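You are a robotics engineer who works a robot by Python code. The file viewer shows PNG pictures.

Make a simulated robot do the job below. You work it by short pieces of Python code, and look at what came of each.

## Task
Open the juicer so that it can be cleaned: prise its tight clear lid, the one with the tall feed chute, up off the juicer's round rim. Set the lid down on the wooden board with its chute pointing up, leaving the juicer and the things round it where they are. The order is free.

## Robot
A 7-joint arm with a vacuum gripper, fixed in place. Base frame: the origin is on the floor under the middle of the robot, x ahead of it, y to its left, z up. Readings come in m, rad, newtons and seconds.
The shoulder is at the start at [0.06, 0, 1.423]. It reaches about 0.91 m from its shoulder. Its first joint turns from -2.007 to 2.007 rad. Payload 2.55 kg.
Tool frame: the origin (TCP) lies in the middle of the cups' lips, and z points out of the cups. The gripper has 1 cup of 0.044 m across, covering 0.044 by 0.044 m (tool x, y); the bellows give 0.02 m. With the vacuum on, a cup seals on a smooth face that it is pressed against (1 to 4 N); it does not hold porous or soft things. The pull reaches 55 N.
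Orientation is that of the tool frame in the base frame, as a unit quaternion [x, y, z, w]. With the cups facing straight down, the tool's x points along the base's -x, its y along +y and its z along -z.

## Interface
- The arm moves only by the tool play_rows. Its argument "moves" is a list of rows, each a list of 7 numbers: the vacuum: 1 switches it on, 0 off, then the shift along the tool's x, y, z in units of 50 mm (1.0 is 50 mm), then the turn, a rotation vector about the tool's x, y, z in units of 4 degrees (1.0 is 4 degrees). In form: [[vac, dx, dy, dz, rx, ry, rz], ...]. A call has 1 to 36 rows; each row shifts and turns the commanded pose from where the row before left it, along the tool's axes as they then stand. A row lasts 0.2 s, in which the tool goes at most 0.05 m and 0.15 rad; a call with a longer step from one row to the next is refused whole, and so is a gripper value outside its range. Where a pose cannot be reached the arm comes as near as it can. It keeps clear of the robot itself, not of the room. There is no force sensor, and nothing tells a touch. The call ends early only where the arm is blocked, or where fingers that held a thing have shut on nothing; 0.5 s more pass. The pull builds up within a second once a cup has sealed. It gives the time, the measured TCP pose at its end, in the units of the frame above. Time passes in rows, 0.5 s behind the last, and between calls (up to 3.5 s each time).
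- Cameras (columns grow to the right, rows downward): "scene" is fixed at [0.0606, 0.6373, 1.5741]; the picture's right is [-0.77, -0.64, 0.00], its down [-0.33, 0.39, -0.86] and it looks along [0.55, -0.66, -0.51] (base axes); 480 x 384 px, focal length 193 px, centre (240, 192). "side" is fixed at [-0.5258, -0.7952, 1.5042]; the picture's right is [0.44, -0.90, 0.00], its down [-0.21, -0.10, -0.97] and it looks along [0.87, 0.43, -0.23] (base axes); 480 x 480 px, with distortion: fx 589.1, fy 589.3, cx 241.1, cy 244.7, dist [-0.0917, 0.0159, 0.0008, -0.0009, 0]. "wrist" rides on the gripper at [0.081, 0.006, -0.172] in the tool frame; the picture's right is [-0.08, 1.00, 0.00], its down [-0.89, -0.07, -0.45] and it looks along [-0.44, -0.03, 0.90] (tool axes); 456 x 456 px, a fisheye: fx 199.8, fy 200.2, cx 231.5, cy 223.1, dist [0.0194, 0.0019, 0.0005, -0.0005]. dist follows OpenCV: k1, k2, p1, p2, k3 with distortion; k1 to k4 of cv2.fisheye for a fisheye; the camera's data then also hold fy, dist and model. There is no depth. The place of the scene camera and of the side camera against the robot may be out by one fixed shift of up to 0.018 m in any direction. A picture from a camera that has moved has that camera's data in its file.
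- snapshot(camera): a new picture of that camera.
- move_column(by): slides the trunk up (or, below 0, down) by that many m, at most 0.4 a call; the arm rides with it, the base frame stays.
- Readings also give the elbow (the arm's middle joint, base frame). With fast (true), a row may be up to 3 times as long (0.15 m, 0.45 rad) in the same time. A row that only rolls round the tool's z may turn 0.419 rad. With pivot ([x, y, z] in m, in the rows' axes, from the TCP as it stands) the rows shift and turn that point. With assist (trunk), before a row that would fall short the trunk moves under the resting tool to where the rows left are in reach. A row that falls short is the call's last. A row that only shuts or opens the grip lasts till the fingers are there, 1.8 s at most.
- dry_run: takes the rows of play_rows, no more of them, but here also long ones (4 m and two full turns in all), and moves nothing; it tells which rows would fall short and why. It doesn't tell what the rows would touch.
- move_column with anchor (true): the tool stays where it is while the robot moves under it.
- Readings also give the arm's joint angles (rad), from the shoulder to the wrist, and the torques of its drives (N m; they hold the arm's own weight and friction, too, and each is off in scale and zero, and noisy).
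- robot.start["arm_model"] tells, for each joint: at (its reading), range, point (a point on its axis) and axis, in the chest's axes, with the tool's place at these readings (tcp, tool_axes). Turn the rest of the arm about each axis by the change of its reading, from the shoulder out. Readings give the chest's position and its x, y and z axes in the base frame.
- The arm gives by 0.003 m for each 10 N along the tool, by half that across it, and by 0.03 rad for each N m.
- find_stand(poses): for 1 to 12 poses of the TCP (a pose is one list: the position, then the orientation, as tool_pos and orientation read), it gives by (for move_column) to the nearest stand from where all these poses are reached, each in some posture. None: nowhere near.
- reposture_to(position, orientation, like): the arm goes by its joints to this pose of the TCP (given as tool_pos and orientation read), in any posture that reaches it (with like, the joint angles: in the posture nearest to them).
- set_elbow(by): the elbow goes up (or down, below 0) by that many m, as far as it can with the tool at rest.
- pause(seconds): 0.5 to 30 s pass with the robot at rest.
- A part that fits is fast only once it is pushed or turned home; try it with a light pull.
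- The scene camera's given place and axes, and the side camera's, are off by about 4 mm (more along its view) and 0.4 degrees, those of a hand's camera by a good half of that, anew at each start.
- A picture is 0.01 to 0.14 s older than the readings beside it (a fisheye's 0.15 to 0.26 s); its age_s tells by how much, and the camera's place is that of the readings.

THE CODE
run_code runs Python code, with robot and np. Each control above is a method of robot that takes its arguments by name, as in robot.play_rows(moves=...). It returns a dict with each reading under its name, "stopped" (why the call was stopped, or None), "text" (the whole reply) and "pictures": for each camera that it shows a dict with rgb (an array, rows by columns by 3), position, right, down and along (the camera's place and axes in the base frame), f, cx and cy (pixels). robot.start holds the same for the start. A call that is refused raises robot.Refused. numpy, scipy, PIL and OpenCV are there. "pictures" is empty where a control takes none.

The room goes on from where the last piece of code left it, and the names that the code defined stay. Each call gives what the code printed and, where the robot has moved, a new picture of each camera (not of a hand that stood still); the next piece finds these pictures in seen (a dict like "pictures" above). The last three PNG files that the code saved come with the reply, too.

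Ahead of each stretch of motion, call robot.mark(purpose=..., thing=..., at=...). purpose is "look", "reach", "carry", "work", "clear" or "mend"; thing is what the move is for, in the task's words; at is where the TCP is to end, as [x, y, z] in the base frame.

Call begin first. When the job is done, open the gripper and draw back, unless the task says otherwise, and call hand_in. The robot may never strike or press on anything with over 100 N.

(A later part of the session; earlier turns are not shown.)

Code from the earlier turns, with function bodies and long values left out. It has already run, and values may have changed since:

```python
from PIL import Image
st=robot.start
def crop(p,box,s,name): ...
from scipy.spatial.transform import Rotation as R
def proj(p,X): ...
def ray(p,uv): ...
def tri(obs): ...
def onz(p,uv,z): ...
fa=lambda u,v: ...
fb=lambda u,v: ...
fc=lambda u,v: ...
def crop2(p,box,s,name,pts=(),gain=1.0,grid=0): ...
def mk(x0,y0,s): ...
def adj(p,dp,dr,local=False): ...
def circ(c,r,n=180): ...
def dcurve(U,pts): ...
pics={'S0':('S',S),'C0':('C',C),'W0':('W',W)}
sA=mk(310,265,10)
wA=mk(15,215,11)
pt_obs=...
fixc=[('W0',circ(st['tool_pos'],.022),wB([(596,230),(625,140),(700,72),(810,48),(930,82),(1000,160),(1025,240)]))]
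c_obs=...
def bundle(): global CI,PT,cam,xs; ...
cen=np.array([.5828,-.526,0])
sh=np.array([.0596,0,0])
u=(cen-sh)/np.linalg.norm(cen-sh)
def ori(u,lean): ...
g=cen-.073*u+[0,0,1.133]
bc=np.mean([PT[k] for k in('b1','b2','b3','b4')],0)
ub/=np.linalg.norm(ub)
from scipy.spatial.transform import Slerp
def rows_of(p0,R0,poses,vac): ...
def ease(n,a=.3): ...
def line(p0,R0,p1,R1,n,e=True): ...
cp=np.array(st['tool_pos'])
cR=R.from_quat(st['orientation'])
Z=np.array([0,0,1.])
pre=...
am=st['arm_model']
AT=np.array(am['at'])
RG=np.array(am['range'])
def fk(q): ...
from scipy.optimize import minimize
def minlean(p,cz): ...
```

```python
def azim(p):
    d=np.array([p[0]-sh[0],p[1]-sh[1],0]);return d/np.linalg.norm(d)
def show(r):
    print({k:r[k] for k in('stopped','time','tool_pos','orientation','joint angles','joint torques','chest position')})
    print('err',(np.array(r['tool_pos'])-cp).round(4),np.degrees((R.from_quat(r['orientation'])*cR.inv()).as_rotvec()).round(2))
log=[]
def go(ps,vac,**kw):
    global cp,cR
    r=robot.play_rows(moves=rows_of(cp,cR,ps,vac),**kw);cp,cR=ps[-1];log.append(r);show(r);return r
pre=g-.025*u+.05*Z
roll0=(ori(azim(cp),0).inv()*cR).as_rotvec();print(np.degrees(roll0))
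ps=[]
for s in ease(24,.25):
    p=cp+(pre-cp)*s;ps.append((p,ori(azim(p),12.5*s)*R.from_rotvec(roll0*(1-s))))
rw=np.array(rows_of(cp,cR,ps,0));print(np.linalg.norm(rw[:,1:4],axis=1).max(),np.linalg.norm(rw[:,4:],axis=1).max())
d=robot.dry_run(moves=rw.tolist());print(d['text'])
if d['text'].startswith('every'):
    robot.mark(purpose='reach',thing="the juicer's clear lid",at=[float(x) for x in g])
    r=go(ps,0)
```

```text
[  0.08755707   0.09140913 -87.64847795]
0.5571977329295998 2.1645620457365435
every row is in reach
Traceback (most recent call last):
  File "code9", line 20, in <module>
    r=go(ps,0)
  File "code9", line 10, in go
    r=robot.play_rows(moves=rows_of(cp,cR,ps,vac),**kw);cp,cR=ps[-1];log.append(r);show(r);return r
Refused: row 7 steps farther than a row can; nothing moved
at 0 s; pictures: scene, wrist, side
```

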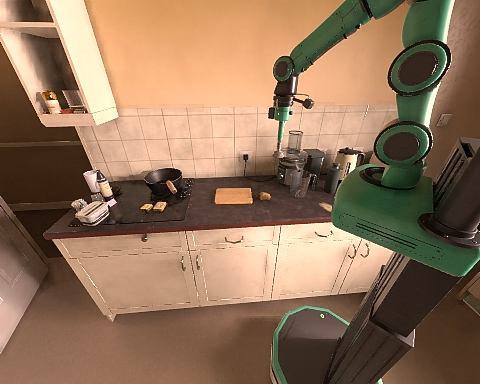

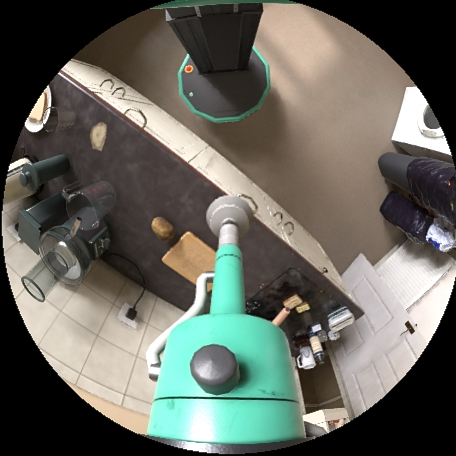

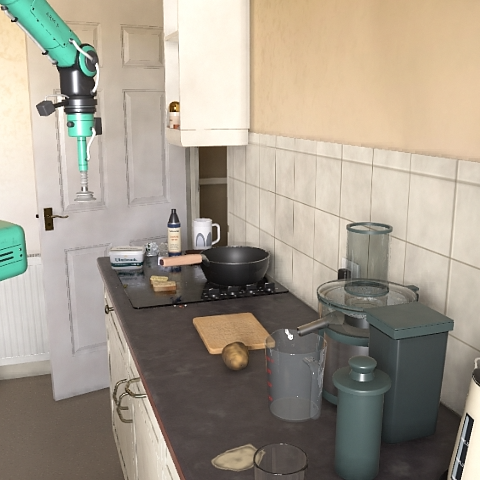

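```python
ps=[]
for s in ease(27,.25):
    p=cp+(pre-cp)*s;ps.append((p,ori(azim(p),12.5*s)*R.from_rotvec(roll0*(1-s))))
robot.mark(purpose='reach',thing="the juicer's clear lid",at=[float(x) for x in g])
r=go(ps,0)
```

```text
{'stopped': None, 'time': 6.5, 'tool_pos': [0.5129, -0.4585, 1.1846], 'orientation': [0.919, 0.378, 0.043, 0.102], 'joint angles': [0.792, 1.084, -0.173, 1.134, 0.002, 0.869, 1.567], 'joint torques': [0.32, -17.9, -11.19, -5.4, 0.04, -0.3, 0.02], 'chest position': [0.0004, -0.0006, 1.4239]}
err [-0.0008 -0.002   0.0016] [-0.07 -0.23 -0.12]
at 7 s; pictures: scene, wrist, side
```

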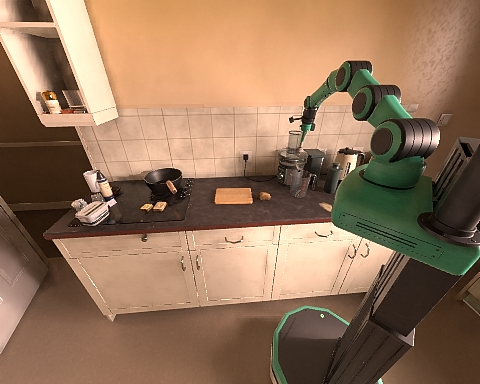

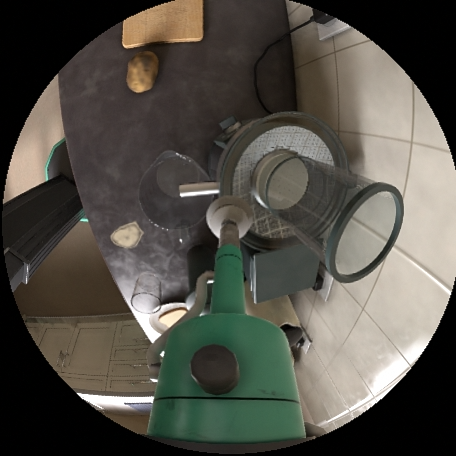

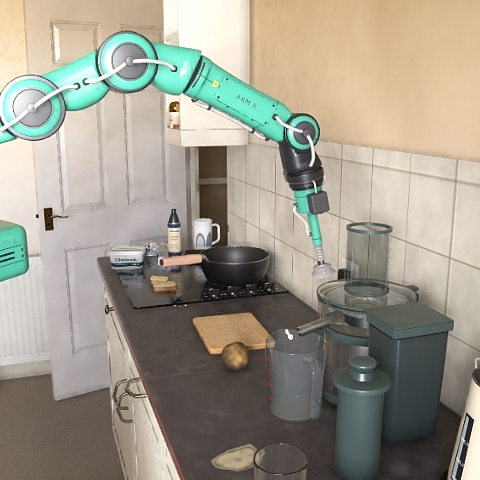

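```python
P1=dict(seen);tp1=np.array(r['tool_pos']);R1=R.from_quat(r['orientation'])
def cupc(p,Q,r=.022,z=0): return p+Q.apply(circ([0,0,z],r,60))
ov=[circ(CI[k][:3],CI[k][3],90) for k in CI]+[cupc(tp1,R1)]
crop2(cam('W',P1['wrist']),(195,100,365,270),7,'a.png',gain=1.5)
crop2(cam('W',P1['wrist']),(170,100,410,300),5,'b.png',ov,gain=1.5)
crop2(cam('S',P1['side']),(300,245,400,325),12,'c.png',ov)
```

```text
at 7 s; pictures: a.png, b.png, c.png
```

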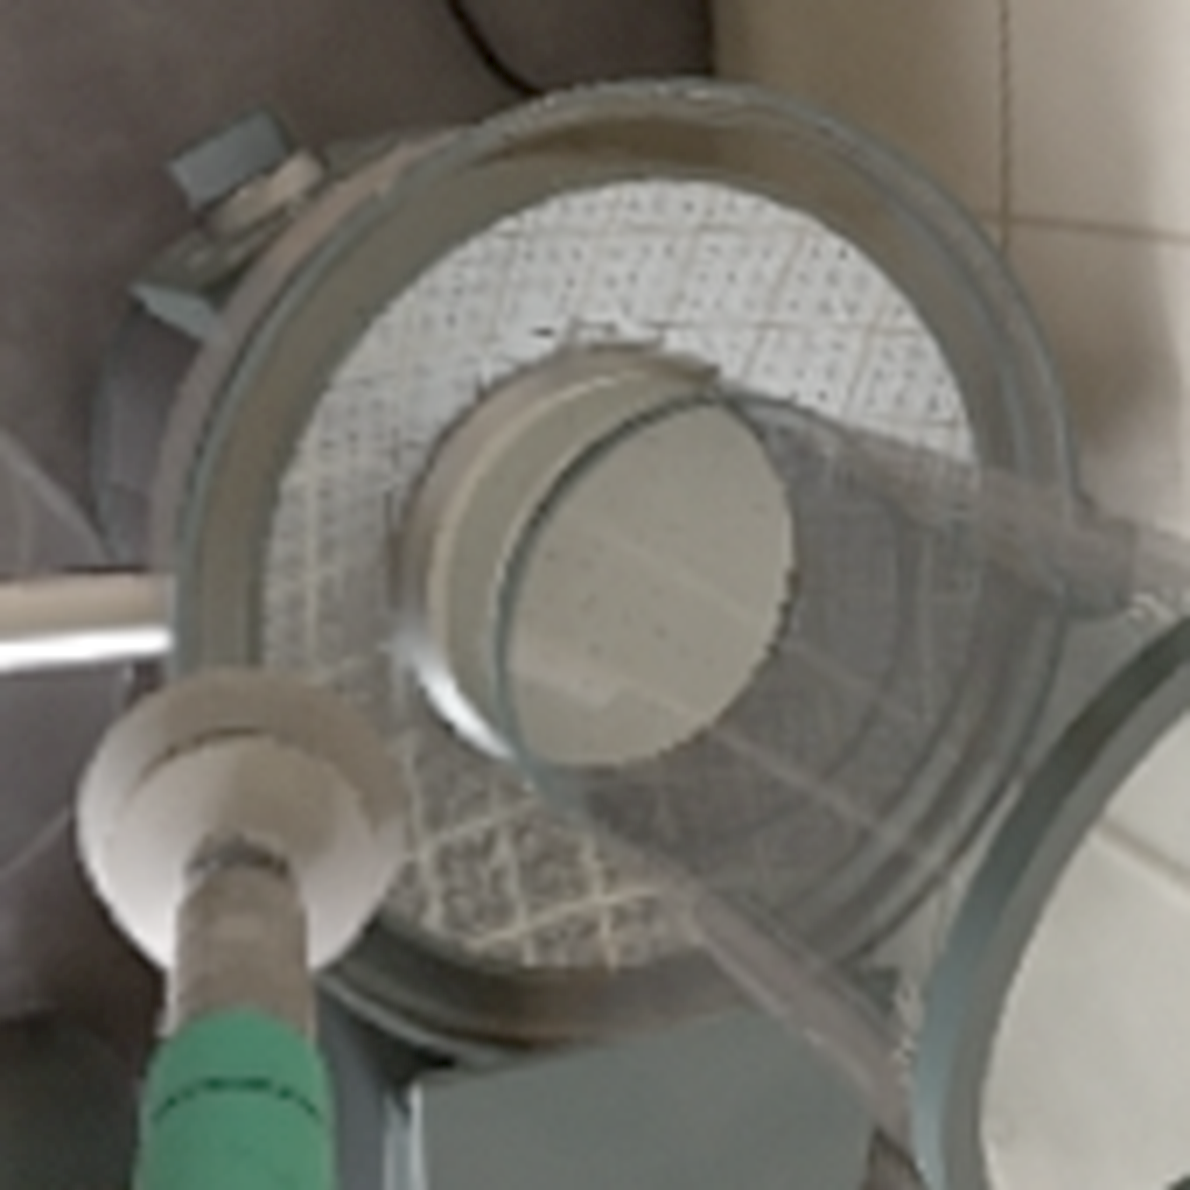

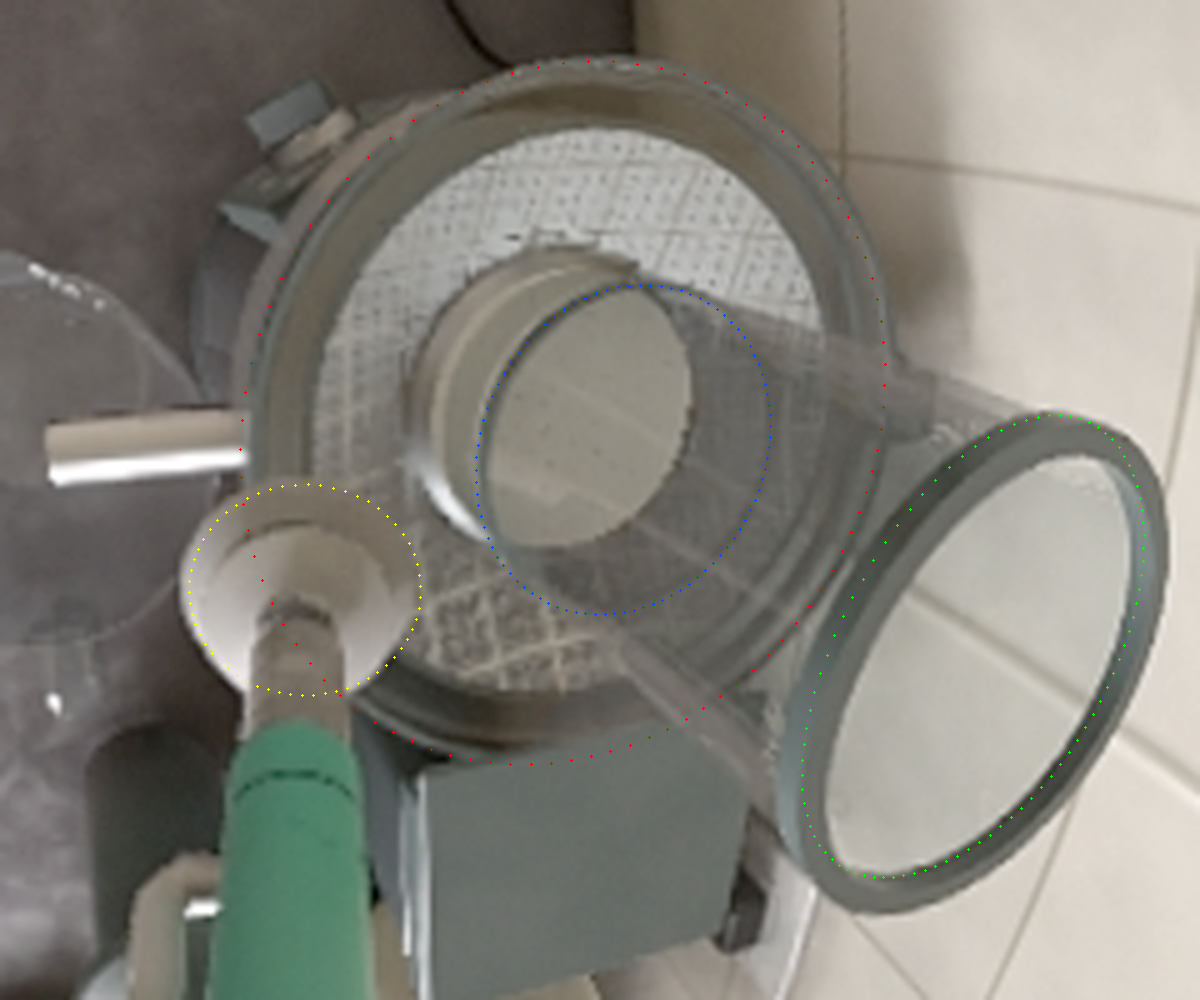

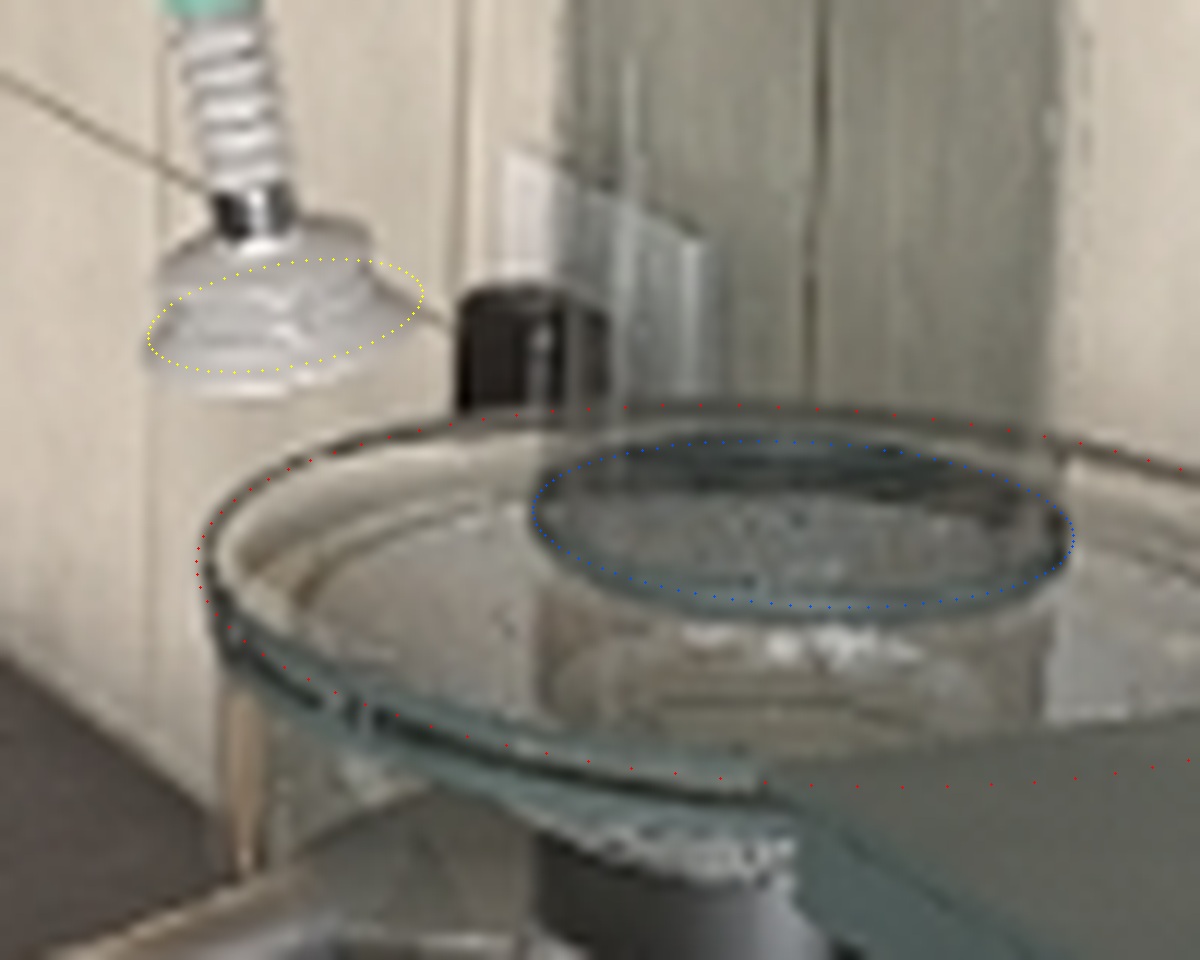

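```python
pics.update({'S1':('S',P1['side']),'W1':('W',P1['wrist'])})
w1=mk(195,100,7);w1b=mk(170,100,5);s1=mk(300,245,12)
c_obs['lid']=[('S1',s1([(208,560),(228,508),(290,466),(380,434),(460,420),(700,408),(900,420),(1100,448),(1190,470),(222,625),(270,675),(390,725),(520,765),(650,787),(760,797)])),
 ('S0',sA([(940,212),(1020,255),(1073,320)])),
 ('W1',w1([(180,620),(188,500),(225,380),(300,270),(400,178),(520,112),(660,85),(800,112),(920,195),(1020,320),(1070,450),(1062,640),(1020,770),(940,880),(860,955),(450,1055),(340,1000)])),
 ('W0',wA([(262,330),(280,250),(640,772),(550,752),(450,688),(360,590),(290,470)]))]
c_obs['cbase']=[('S1',s1([(540,515),(600,465),(780,442),(980,470),(1065,540),(1000,590),(850,610),(700,600),(590,565)])),
 ('W1',w1([(720,400),(640,420),(560,490),(510,590),(502,680),(525,765),(580,825),(750,840),(860,750),(915,620),(895,510),(830,425)])),c_obs['cbase'][1]]
c_obs['ctop'].append(('W1',w1b([(1060,433),(1125,465),(1150,550),(1125,680),(1050,800),(960,875),(880,893),(815,845),(805,760),(850,630),(910,535),(990,460)])))
fixc.append(('S1',cupc(tp1,R1),s1([(143,350),(170,380),(240,392),(330,375),(400,340),(422,305)])))
pt_obs['spout'].append(('W1',w1b([(48,455)])[0]))
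bundle()
print(np.degrees(np.arctan2(CI['cbase'][2]-CI['lid'][2],CI['lid'][3]-CI['cbase'][3])))
ov=[circ(CI[k][:3],CI[k][3],90) for k in CI]+[cupc(tp1,R1)]
crop2(cam('W',P1['wrist']),(100,0,230,110),7,'a.png',[np.array([PT[k] for k in PT])],gain=1.5)
crop2(cam('W',P1['wrist']),(170,100,410,300),5,'b.png',ov,gain=1.5)
crop2(cam('S',P1['side']),(300,245,430,345),9,'c.png',ov)
```

```text
spout S0 [-0.9  0. ]; spout C0 [ 0.  -0.1]; spout W0 [0.6 0.3]; spout W1 [0.5 0.4]; knob S0 [-0.2  0.3]; knob C0 [ 0.  -0.3]; knob W0 [-0.4  0.5]; b1 S0 [-0.1  0.1]; b1 C0 [-0.4 -0.4]; b1 W0 [-0.2 -0.1]; b2 S0 [ 0.  -0.1]; b2 C0 [0.  0.1]; b2 W0 [ 0.  -0.1]; b3 S0 [-0.  -0.1]; b3 C0 [0.1 0.6]; b3 W0 [-0.1  0.2]; b4 S0 [ 0.1 -0.1]; b4 C0 [0.1 0.3]; pot S0 [ 0. -0.]; pot C0 [0.  0.1]; pot W0 [-0.  0.]; tab S0 [-0.1  0.2]; tab W0 [-0.2  0.3]; tcp S0 [-0.1  0.1]
tcp C0 [-0.   0.2]
cup W0 [ 0.7  0.4  0.2 -0.2  0.   0.2  1. ]
cup S1 [-0.4 -0.3 -0.4 -0.2  0.1 -0. ]
lid S1 [-0.7  0.3  0.7  0.9  0.7  0.2  0.1  0.5  0.7  0.2  0.9  0.6  0.9  0.8  0.7]
lid S0 [ 0.3  0.1 -0. ]
lid W1 [-1.5 -0.2  0.7  0.2 -0.1  0.1  0.1 -0.6 -2.  -1.   0.5  0.5  0.9 -0.2 -0.8 -0.1 -0.1]
lid W0 [-0.8 -1.4 -0.2  0.6  0.8  0.5  0.2]
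ctop S0 [ 0.   0.2  0.1 -0.1 -0.1  0.3 -0.1 -0.3]
ctop W0 [-0.3 -0.3  0.4  0.9  0.5  0.  -0.4 -0.4]
ctop C0 [ 0.1 -0.2 -0.1 -0.1]
ctop W1 [-0.1 -0.3  0.   0.6  0.5  0.5 -0.3 -0.5  0.5  0.1  0.1 -0.1]
cbase S1 [-0.4 -0.3  0.1  0.3 -0.5 -0.1  0.2  0.5  0.2]
cbase W1 [-0.4  0.3  0.2  0.2 -0.   0.  -0.3 -0.2 -0.1  0.7 -0.2  0. ]
cbase W0 [-0.   0.1  0.1 -0.3 -0.2  0.7  0.6  1.2  0.6]
[ 0.0028  0.0028 -0.0015  0.0023 -0.0003  0.0025 -0.0108  0.0031  0.0074 -0.0016  0.0008 -0.003  -0.0079  0.0029 -0.0023  0.0016  0.002   0.0001 -0.0011
 -0.0014 -0.0015]
spout [ 0.4797 -0.4208  1.0701] [0.0011 0.0012 0.0015]
knob [ 0.3203 -0.589   1.1068] [0.0024 0.0016 0.0018]
b1 [ 0.6213 -0.1444  0.9234] [0.0028 0.0017 0.0028]
b2 [ 0.7303 -0.2708  0.9227] [0.0033 0.0018 0.0029]
b3 [ 0.9057 -0.1174  0.9187] [0.0052 0.0021 0.004 ]
b4 [0.7934 0.0073 0.9201] [0.0055 0.003  0.0039]
pot [ 0.5968 -0.2252  0.9322] [0.0025 0.0016 0.0025]
tab [ 0.6582 -0.604   1.1314] [0.0032 0.0018 0.002 ]
lid [ 0.5827 -0.5261  1.1295  0.0988] [0.0008 0.0009 0.0011 0.0006]
ctop [ 0.5827 -0.5259  1.2635  0.0416] [0.0007 0.001  0.0009 0.0004]
cbase [ 0.5835 -0.5262  1.1407  0.0438] [0.0007 0.0009 0.001  0.0004]
11.465762975751884
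at 7 s; pictures: a.png, b.png, c.png
```

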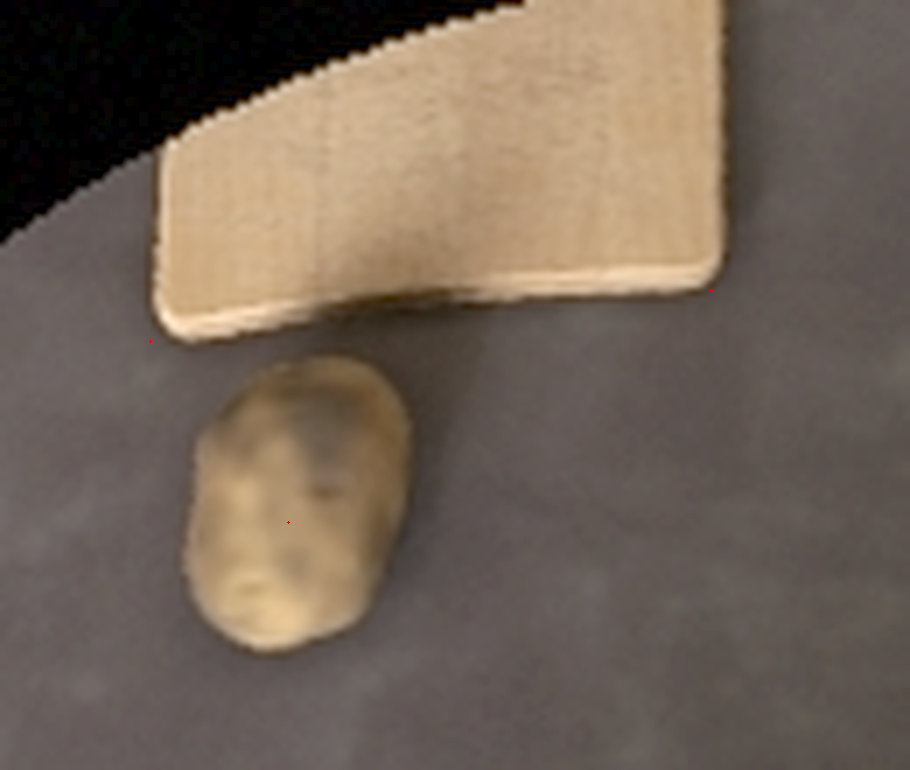

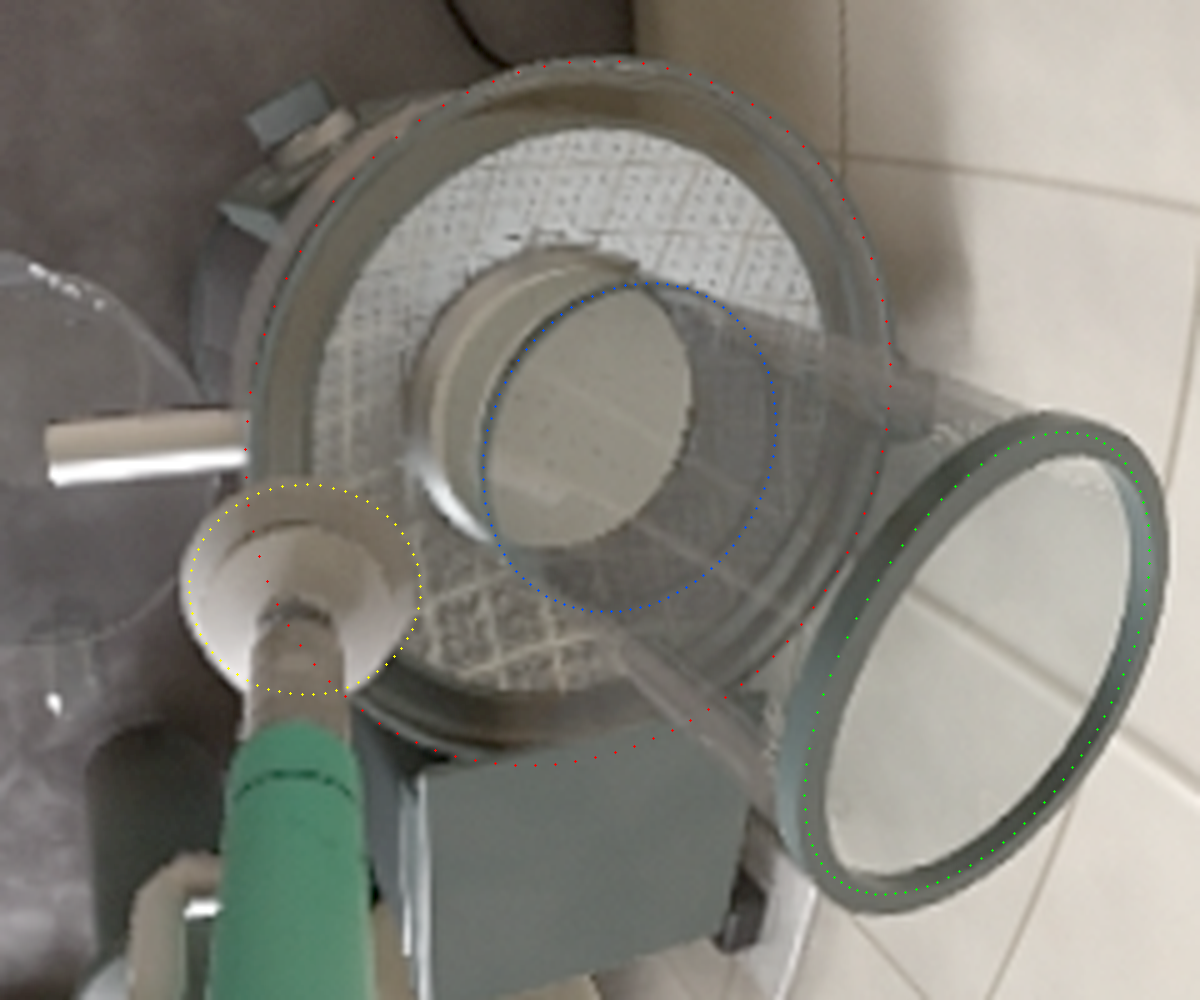

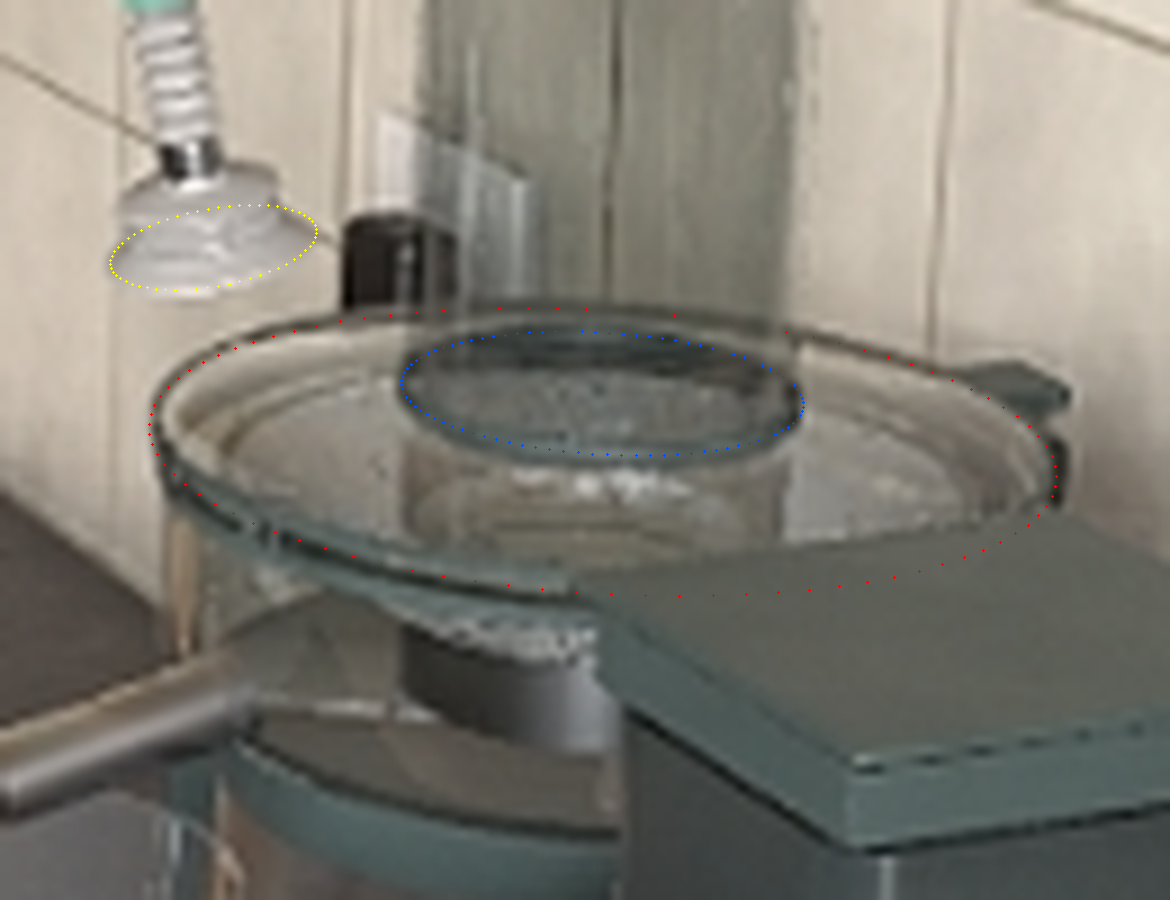

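```python
cp=tp1.copy();cR=R1
cen=np.array([.583,-.526,0]);u=azim(cen);Rg=ori(u,12.5);ax=Rg.apply([0,0,1])
g=cen-.0715*u+1.135*Z
def bez(P,s):
    P=[np.array(x,float) for x in P]
    while len(P)>1:P=[a+(b-a)*s for a,b in zip(P[:-1],P[1:])]
    return P[0]
sl=Slerp([0,1],R.concatenate([cR,Rg]))
ps=[(bez([cp,g-.035*ax,g-.02*ax,g+.007*ax],s),sl(min(1,2*s))) for s in np.clip(ease(10,.4),0,1)]
ps+=[ps[-1]]*2
vac=[0]*4+[1]*8
d=robot.dry_run(moves=rows_of(cp,cR,ps,vac));print(d['text'])
if d['text'].startswith('every'):
    robot.mark(purpose='reach',thing="the juicer's clear lid",at=[float(x) for x in ps[-1][0]])
    r=go(ps,vac)
def snap():
    return {k:robot.snapshot(camera=k)['pictures'][k] for k in('side','wrist','scene')}
P2=snap();tp2=np.array(r['tool_pos']);R2=R.from_quat(r['orientation'])
ov=[circ(CI[k][:3],CI[k][3],90) for k in CI]+[cupc(tp2,R2)]
crop2(cam('W',P2['wrist']),(160,100,400,320),5,'b.png',ov,gain=1.5)
crop2(cam('S',P2['side']),(300,215,430,345),8,'c.png',ov)
```

```text
every row is in reach
{'stopped': None, 'time': 9.2, 'tool_pos': [0.5333, -0.4747, 1.135], 'orientation': [0.919, 0.378, 0.043, 0.1], 'joint angles': [0.791, 1.346, -0.195, 0.82, 0.002, 0.956, 1.571], 'joint torques': [3.92, 11.29, 13.28, 11.04, -1.25, 1.34, 0.04], 'chest position': [-0.0028, 0.0041, 1.4217]}
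err [-0.0003  0.0017  0.0068] [ 0.14 -0.14 -0.12]
at 9 s; pictures: scene, wrist, side, b.png, c.png
```

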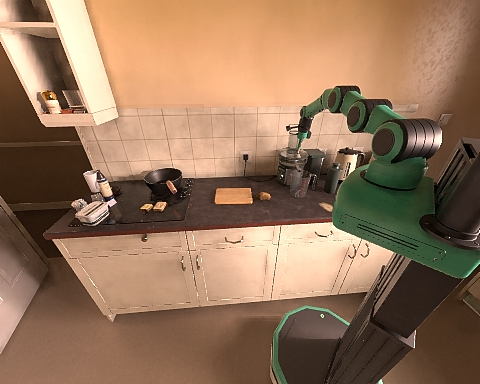

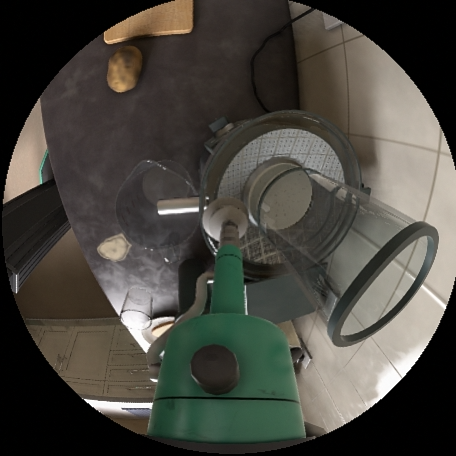

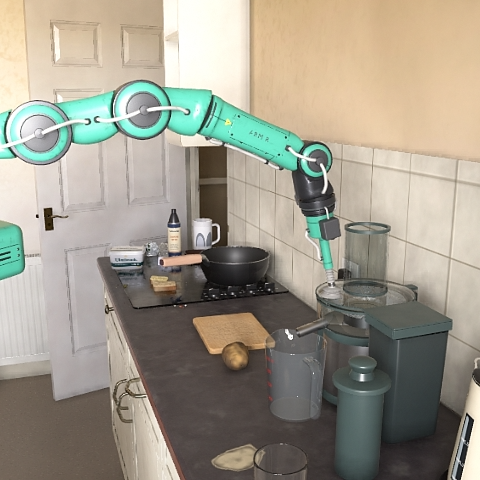

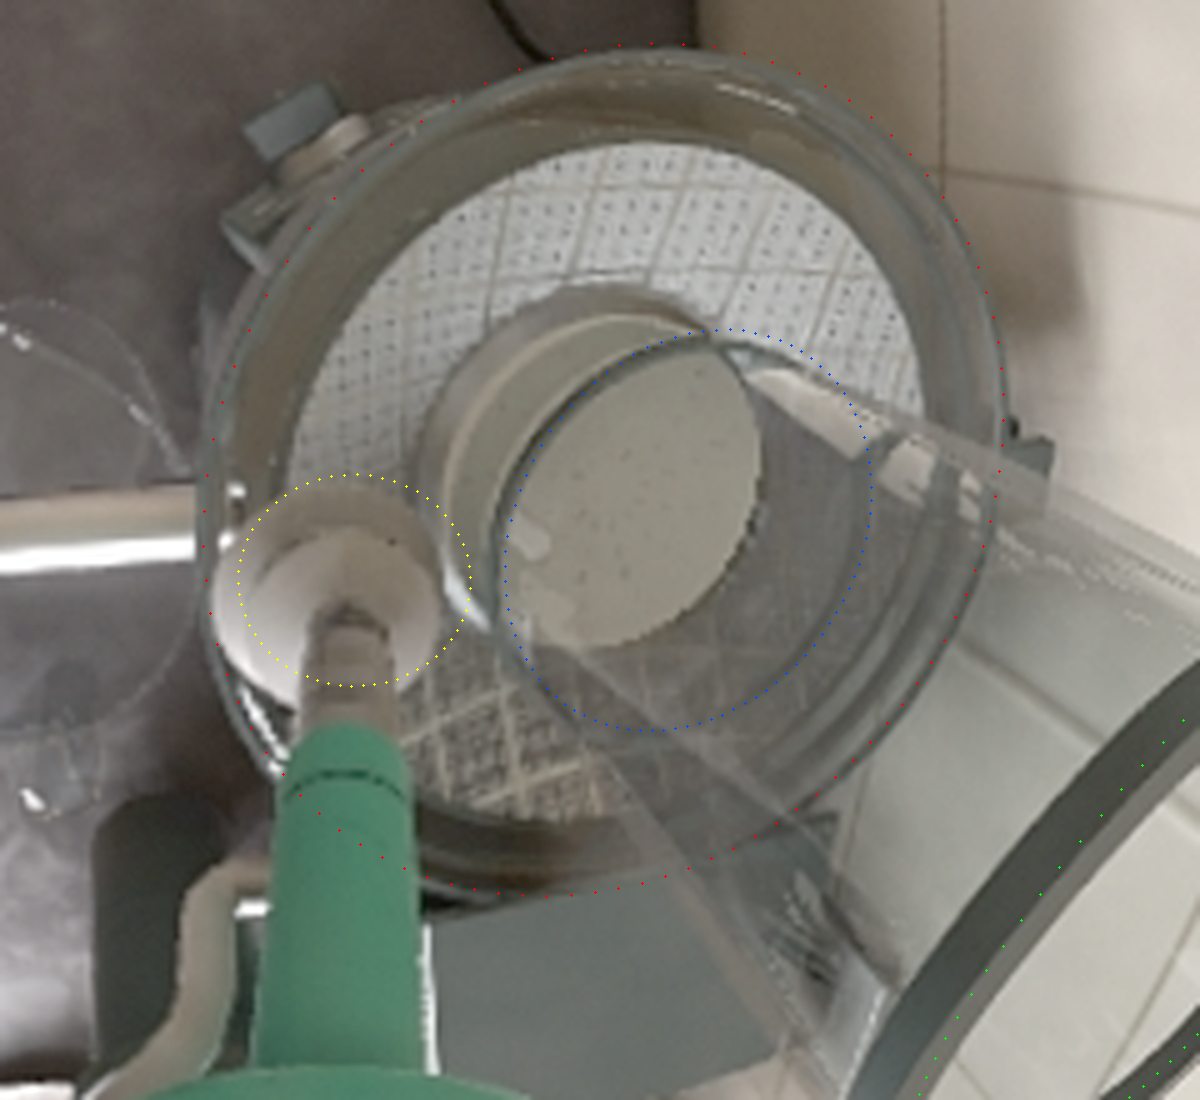

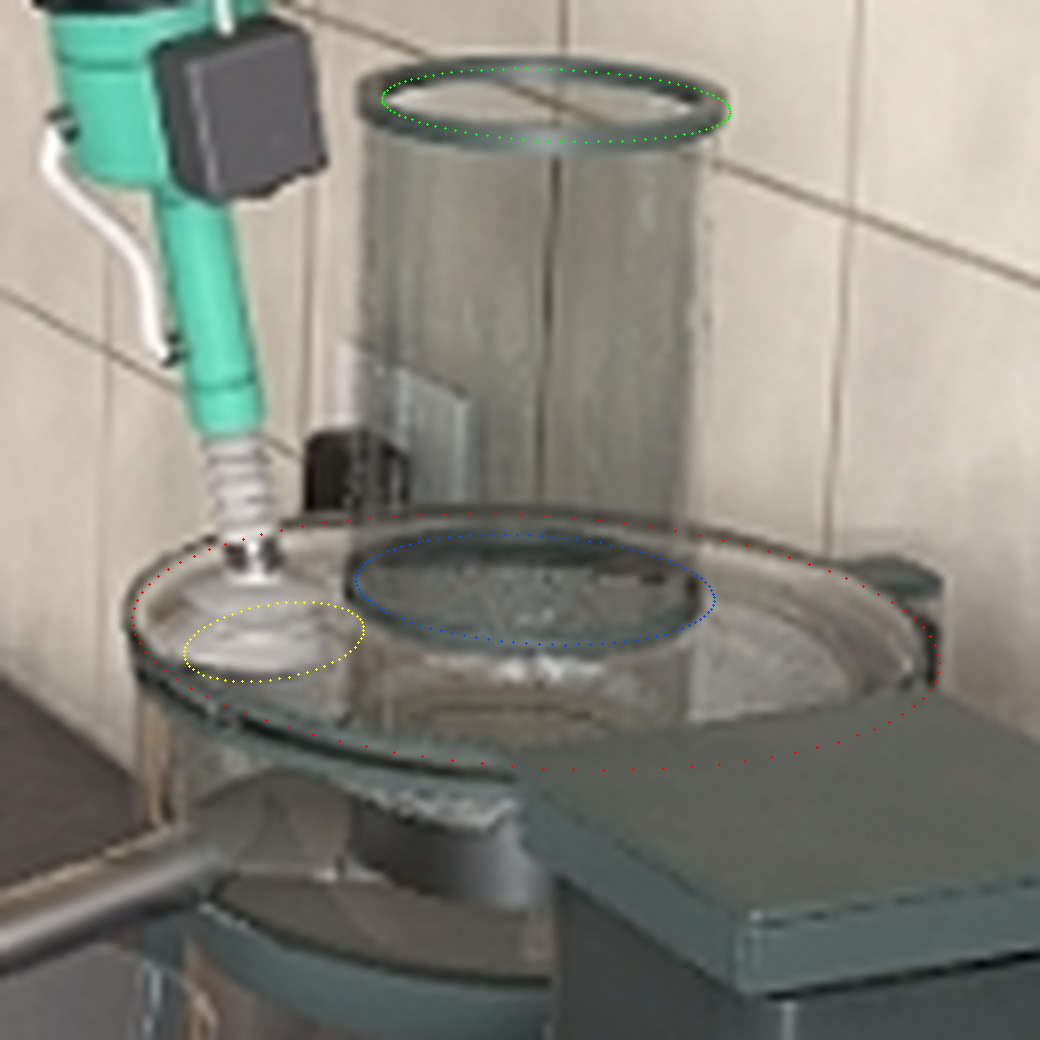

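```python
def pair(Ps,key,box,s,name,gain=1):
    ims=[np.array(Image.fromarray(P[key]['rgb']).crop(box).resize(((box[2]-box[0])*s,(box[3]-box[1])*s),Image.LANCZOS)) for P in Ps]
    a=np.concatenate(ims,1).astype(float);Image.fromarray((255*(a/255)**(1/gain)).astype(np.uint8)).save(name)
pair([P1,P2],'side',(385,270,435,320),12,'a.png')
def anag(A,B,box,s,name):
    a=A['rgb'].mean(2);b=B['rgb'].mean(2);im=np.dstack([a,b,b]).astype(np.uint8)
    Image.fromarray(im).crop(box).resize(((box[2]-box[0])*s,(box[3]-box[1])*s),Image.LANCZOS).save(name)
anag(P1['side'],P2['side'],(255,210,465,450),5,'b.png')
crop2(P2['side'],(305,255,375,325),14,'c.png')
print(r['text'])
q=robot.snapshot(camera='side');print(q['text'])
```

```text
time: 9.2
tool_pos: [0.5333, -0.4747, 1.135]
orientation: [0.919, 0.378, 0.043, 0.1]
joint angles: [0.791, 1.346, -0.195, 0.82, 0.002, 0.956, 1.571]
joint torques: [3.92, 11.29, 13.28, 11.04, -1.25, 1.34, 0.04]
elbow: [0.2784, -0.2194, 1.4885]
joints allow a turn about the tool's z of: [1.396, -4.538]
trunk travel left (down, up): [-0.975, 0.015]
chest position: [-0.0028, 0.0041, 1.4217]
chest axes: [[1.0, 0.0001, 0.0017], [-0.0001, 1.0, -0.0031], [-0.0017, 0.0031, 1.0]]
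taken
at 9 s; pictures: a.png, b.png, c.png
```

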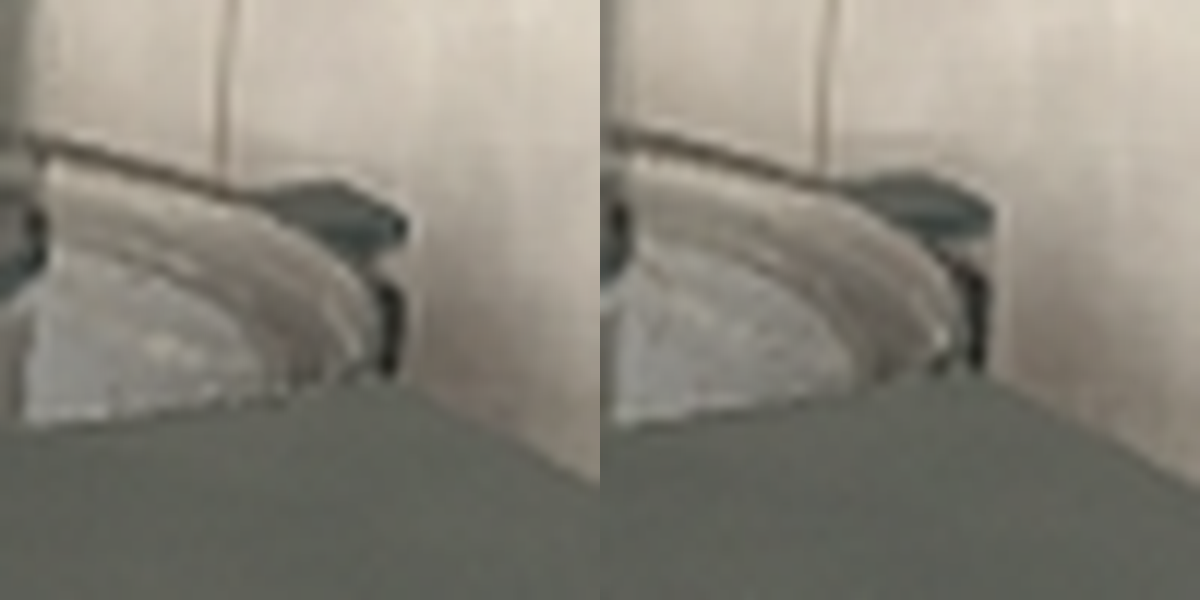

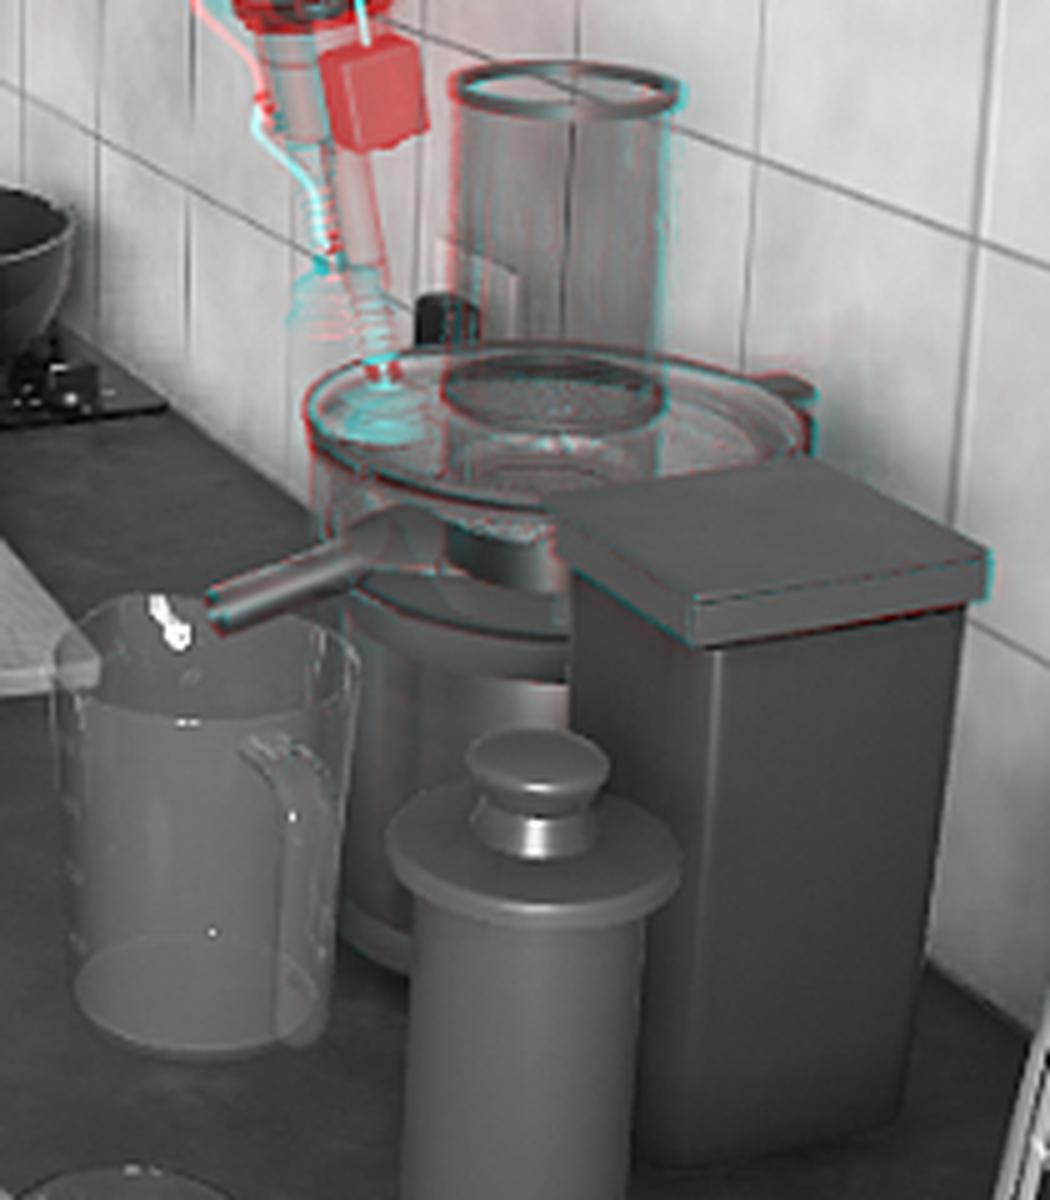

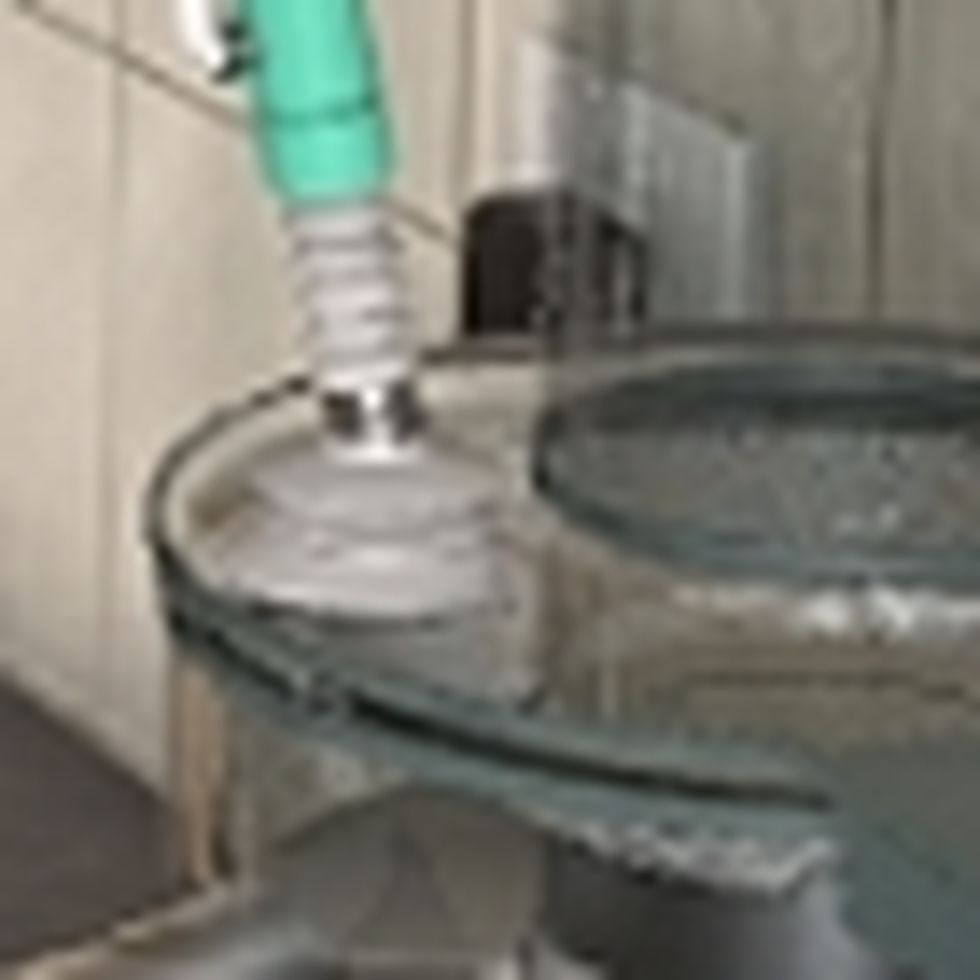

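```python
tgt=g+.020*Z-.001*u
ps=line(cp,cR,tgt,ori(u,13.0),9)
d=robot.dry_run(moves=rows_of(cp,cR,ps,1));print(d['text'])
robot.mark(purpose='work',thing="the juicer's clear lid",at=[float(x) for x in tgt])
r=go(ps,1)
P3=snap();tp3=np.array(r['tool_pos']);R3=R.from_quat(r['orientation'])
ov=[circ(CI[k][:3],CI[k][3],90) for k in CI]+[cupc(tp3,R3)]
anag(P1['side'],P3['side'],(255,190,465,450),4,'b.png')
crop2(cam('S',P3['side']),(300,205,440,345),8,'c.png',ov)
```

```text
every row is in reach
{'stopped': None, 'time': 11.3, 'tool_pos': [0.5282, -0.4704, 1.1392], 'orientation': [0.92, 0.38, 0.039, 0.094], 'joint angles': [0.789, 1.281, -0.178, 0.901, 0.002, 0.935, 1.571], 'joint torques': [2.8, -5.06, -0.65, 1.51, -0.91, 0.69, 0.05], 'chest position': [-0.0007, 0.0002, 1.4224]}
err [-0.0037  0.0042 -0.0158] [0.95 0.92 0.03]
at 11 s; pictures: scene, wrist, side, b.png, c.png
```

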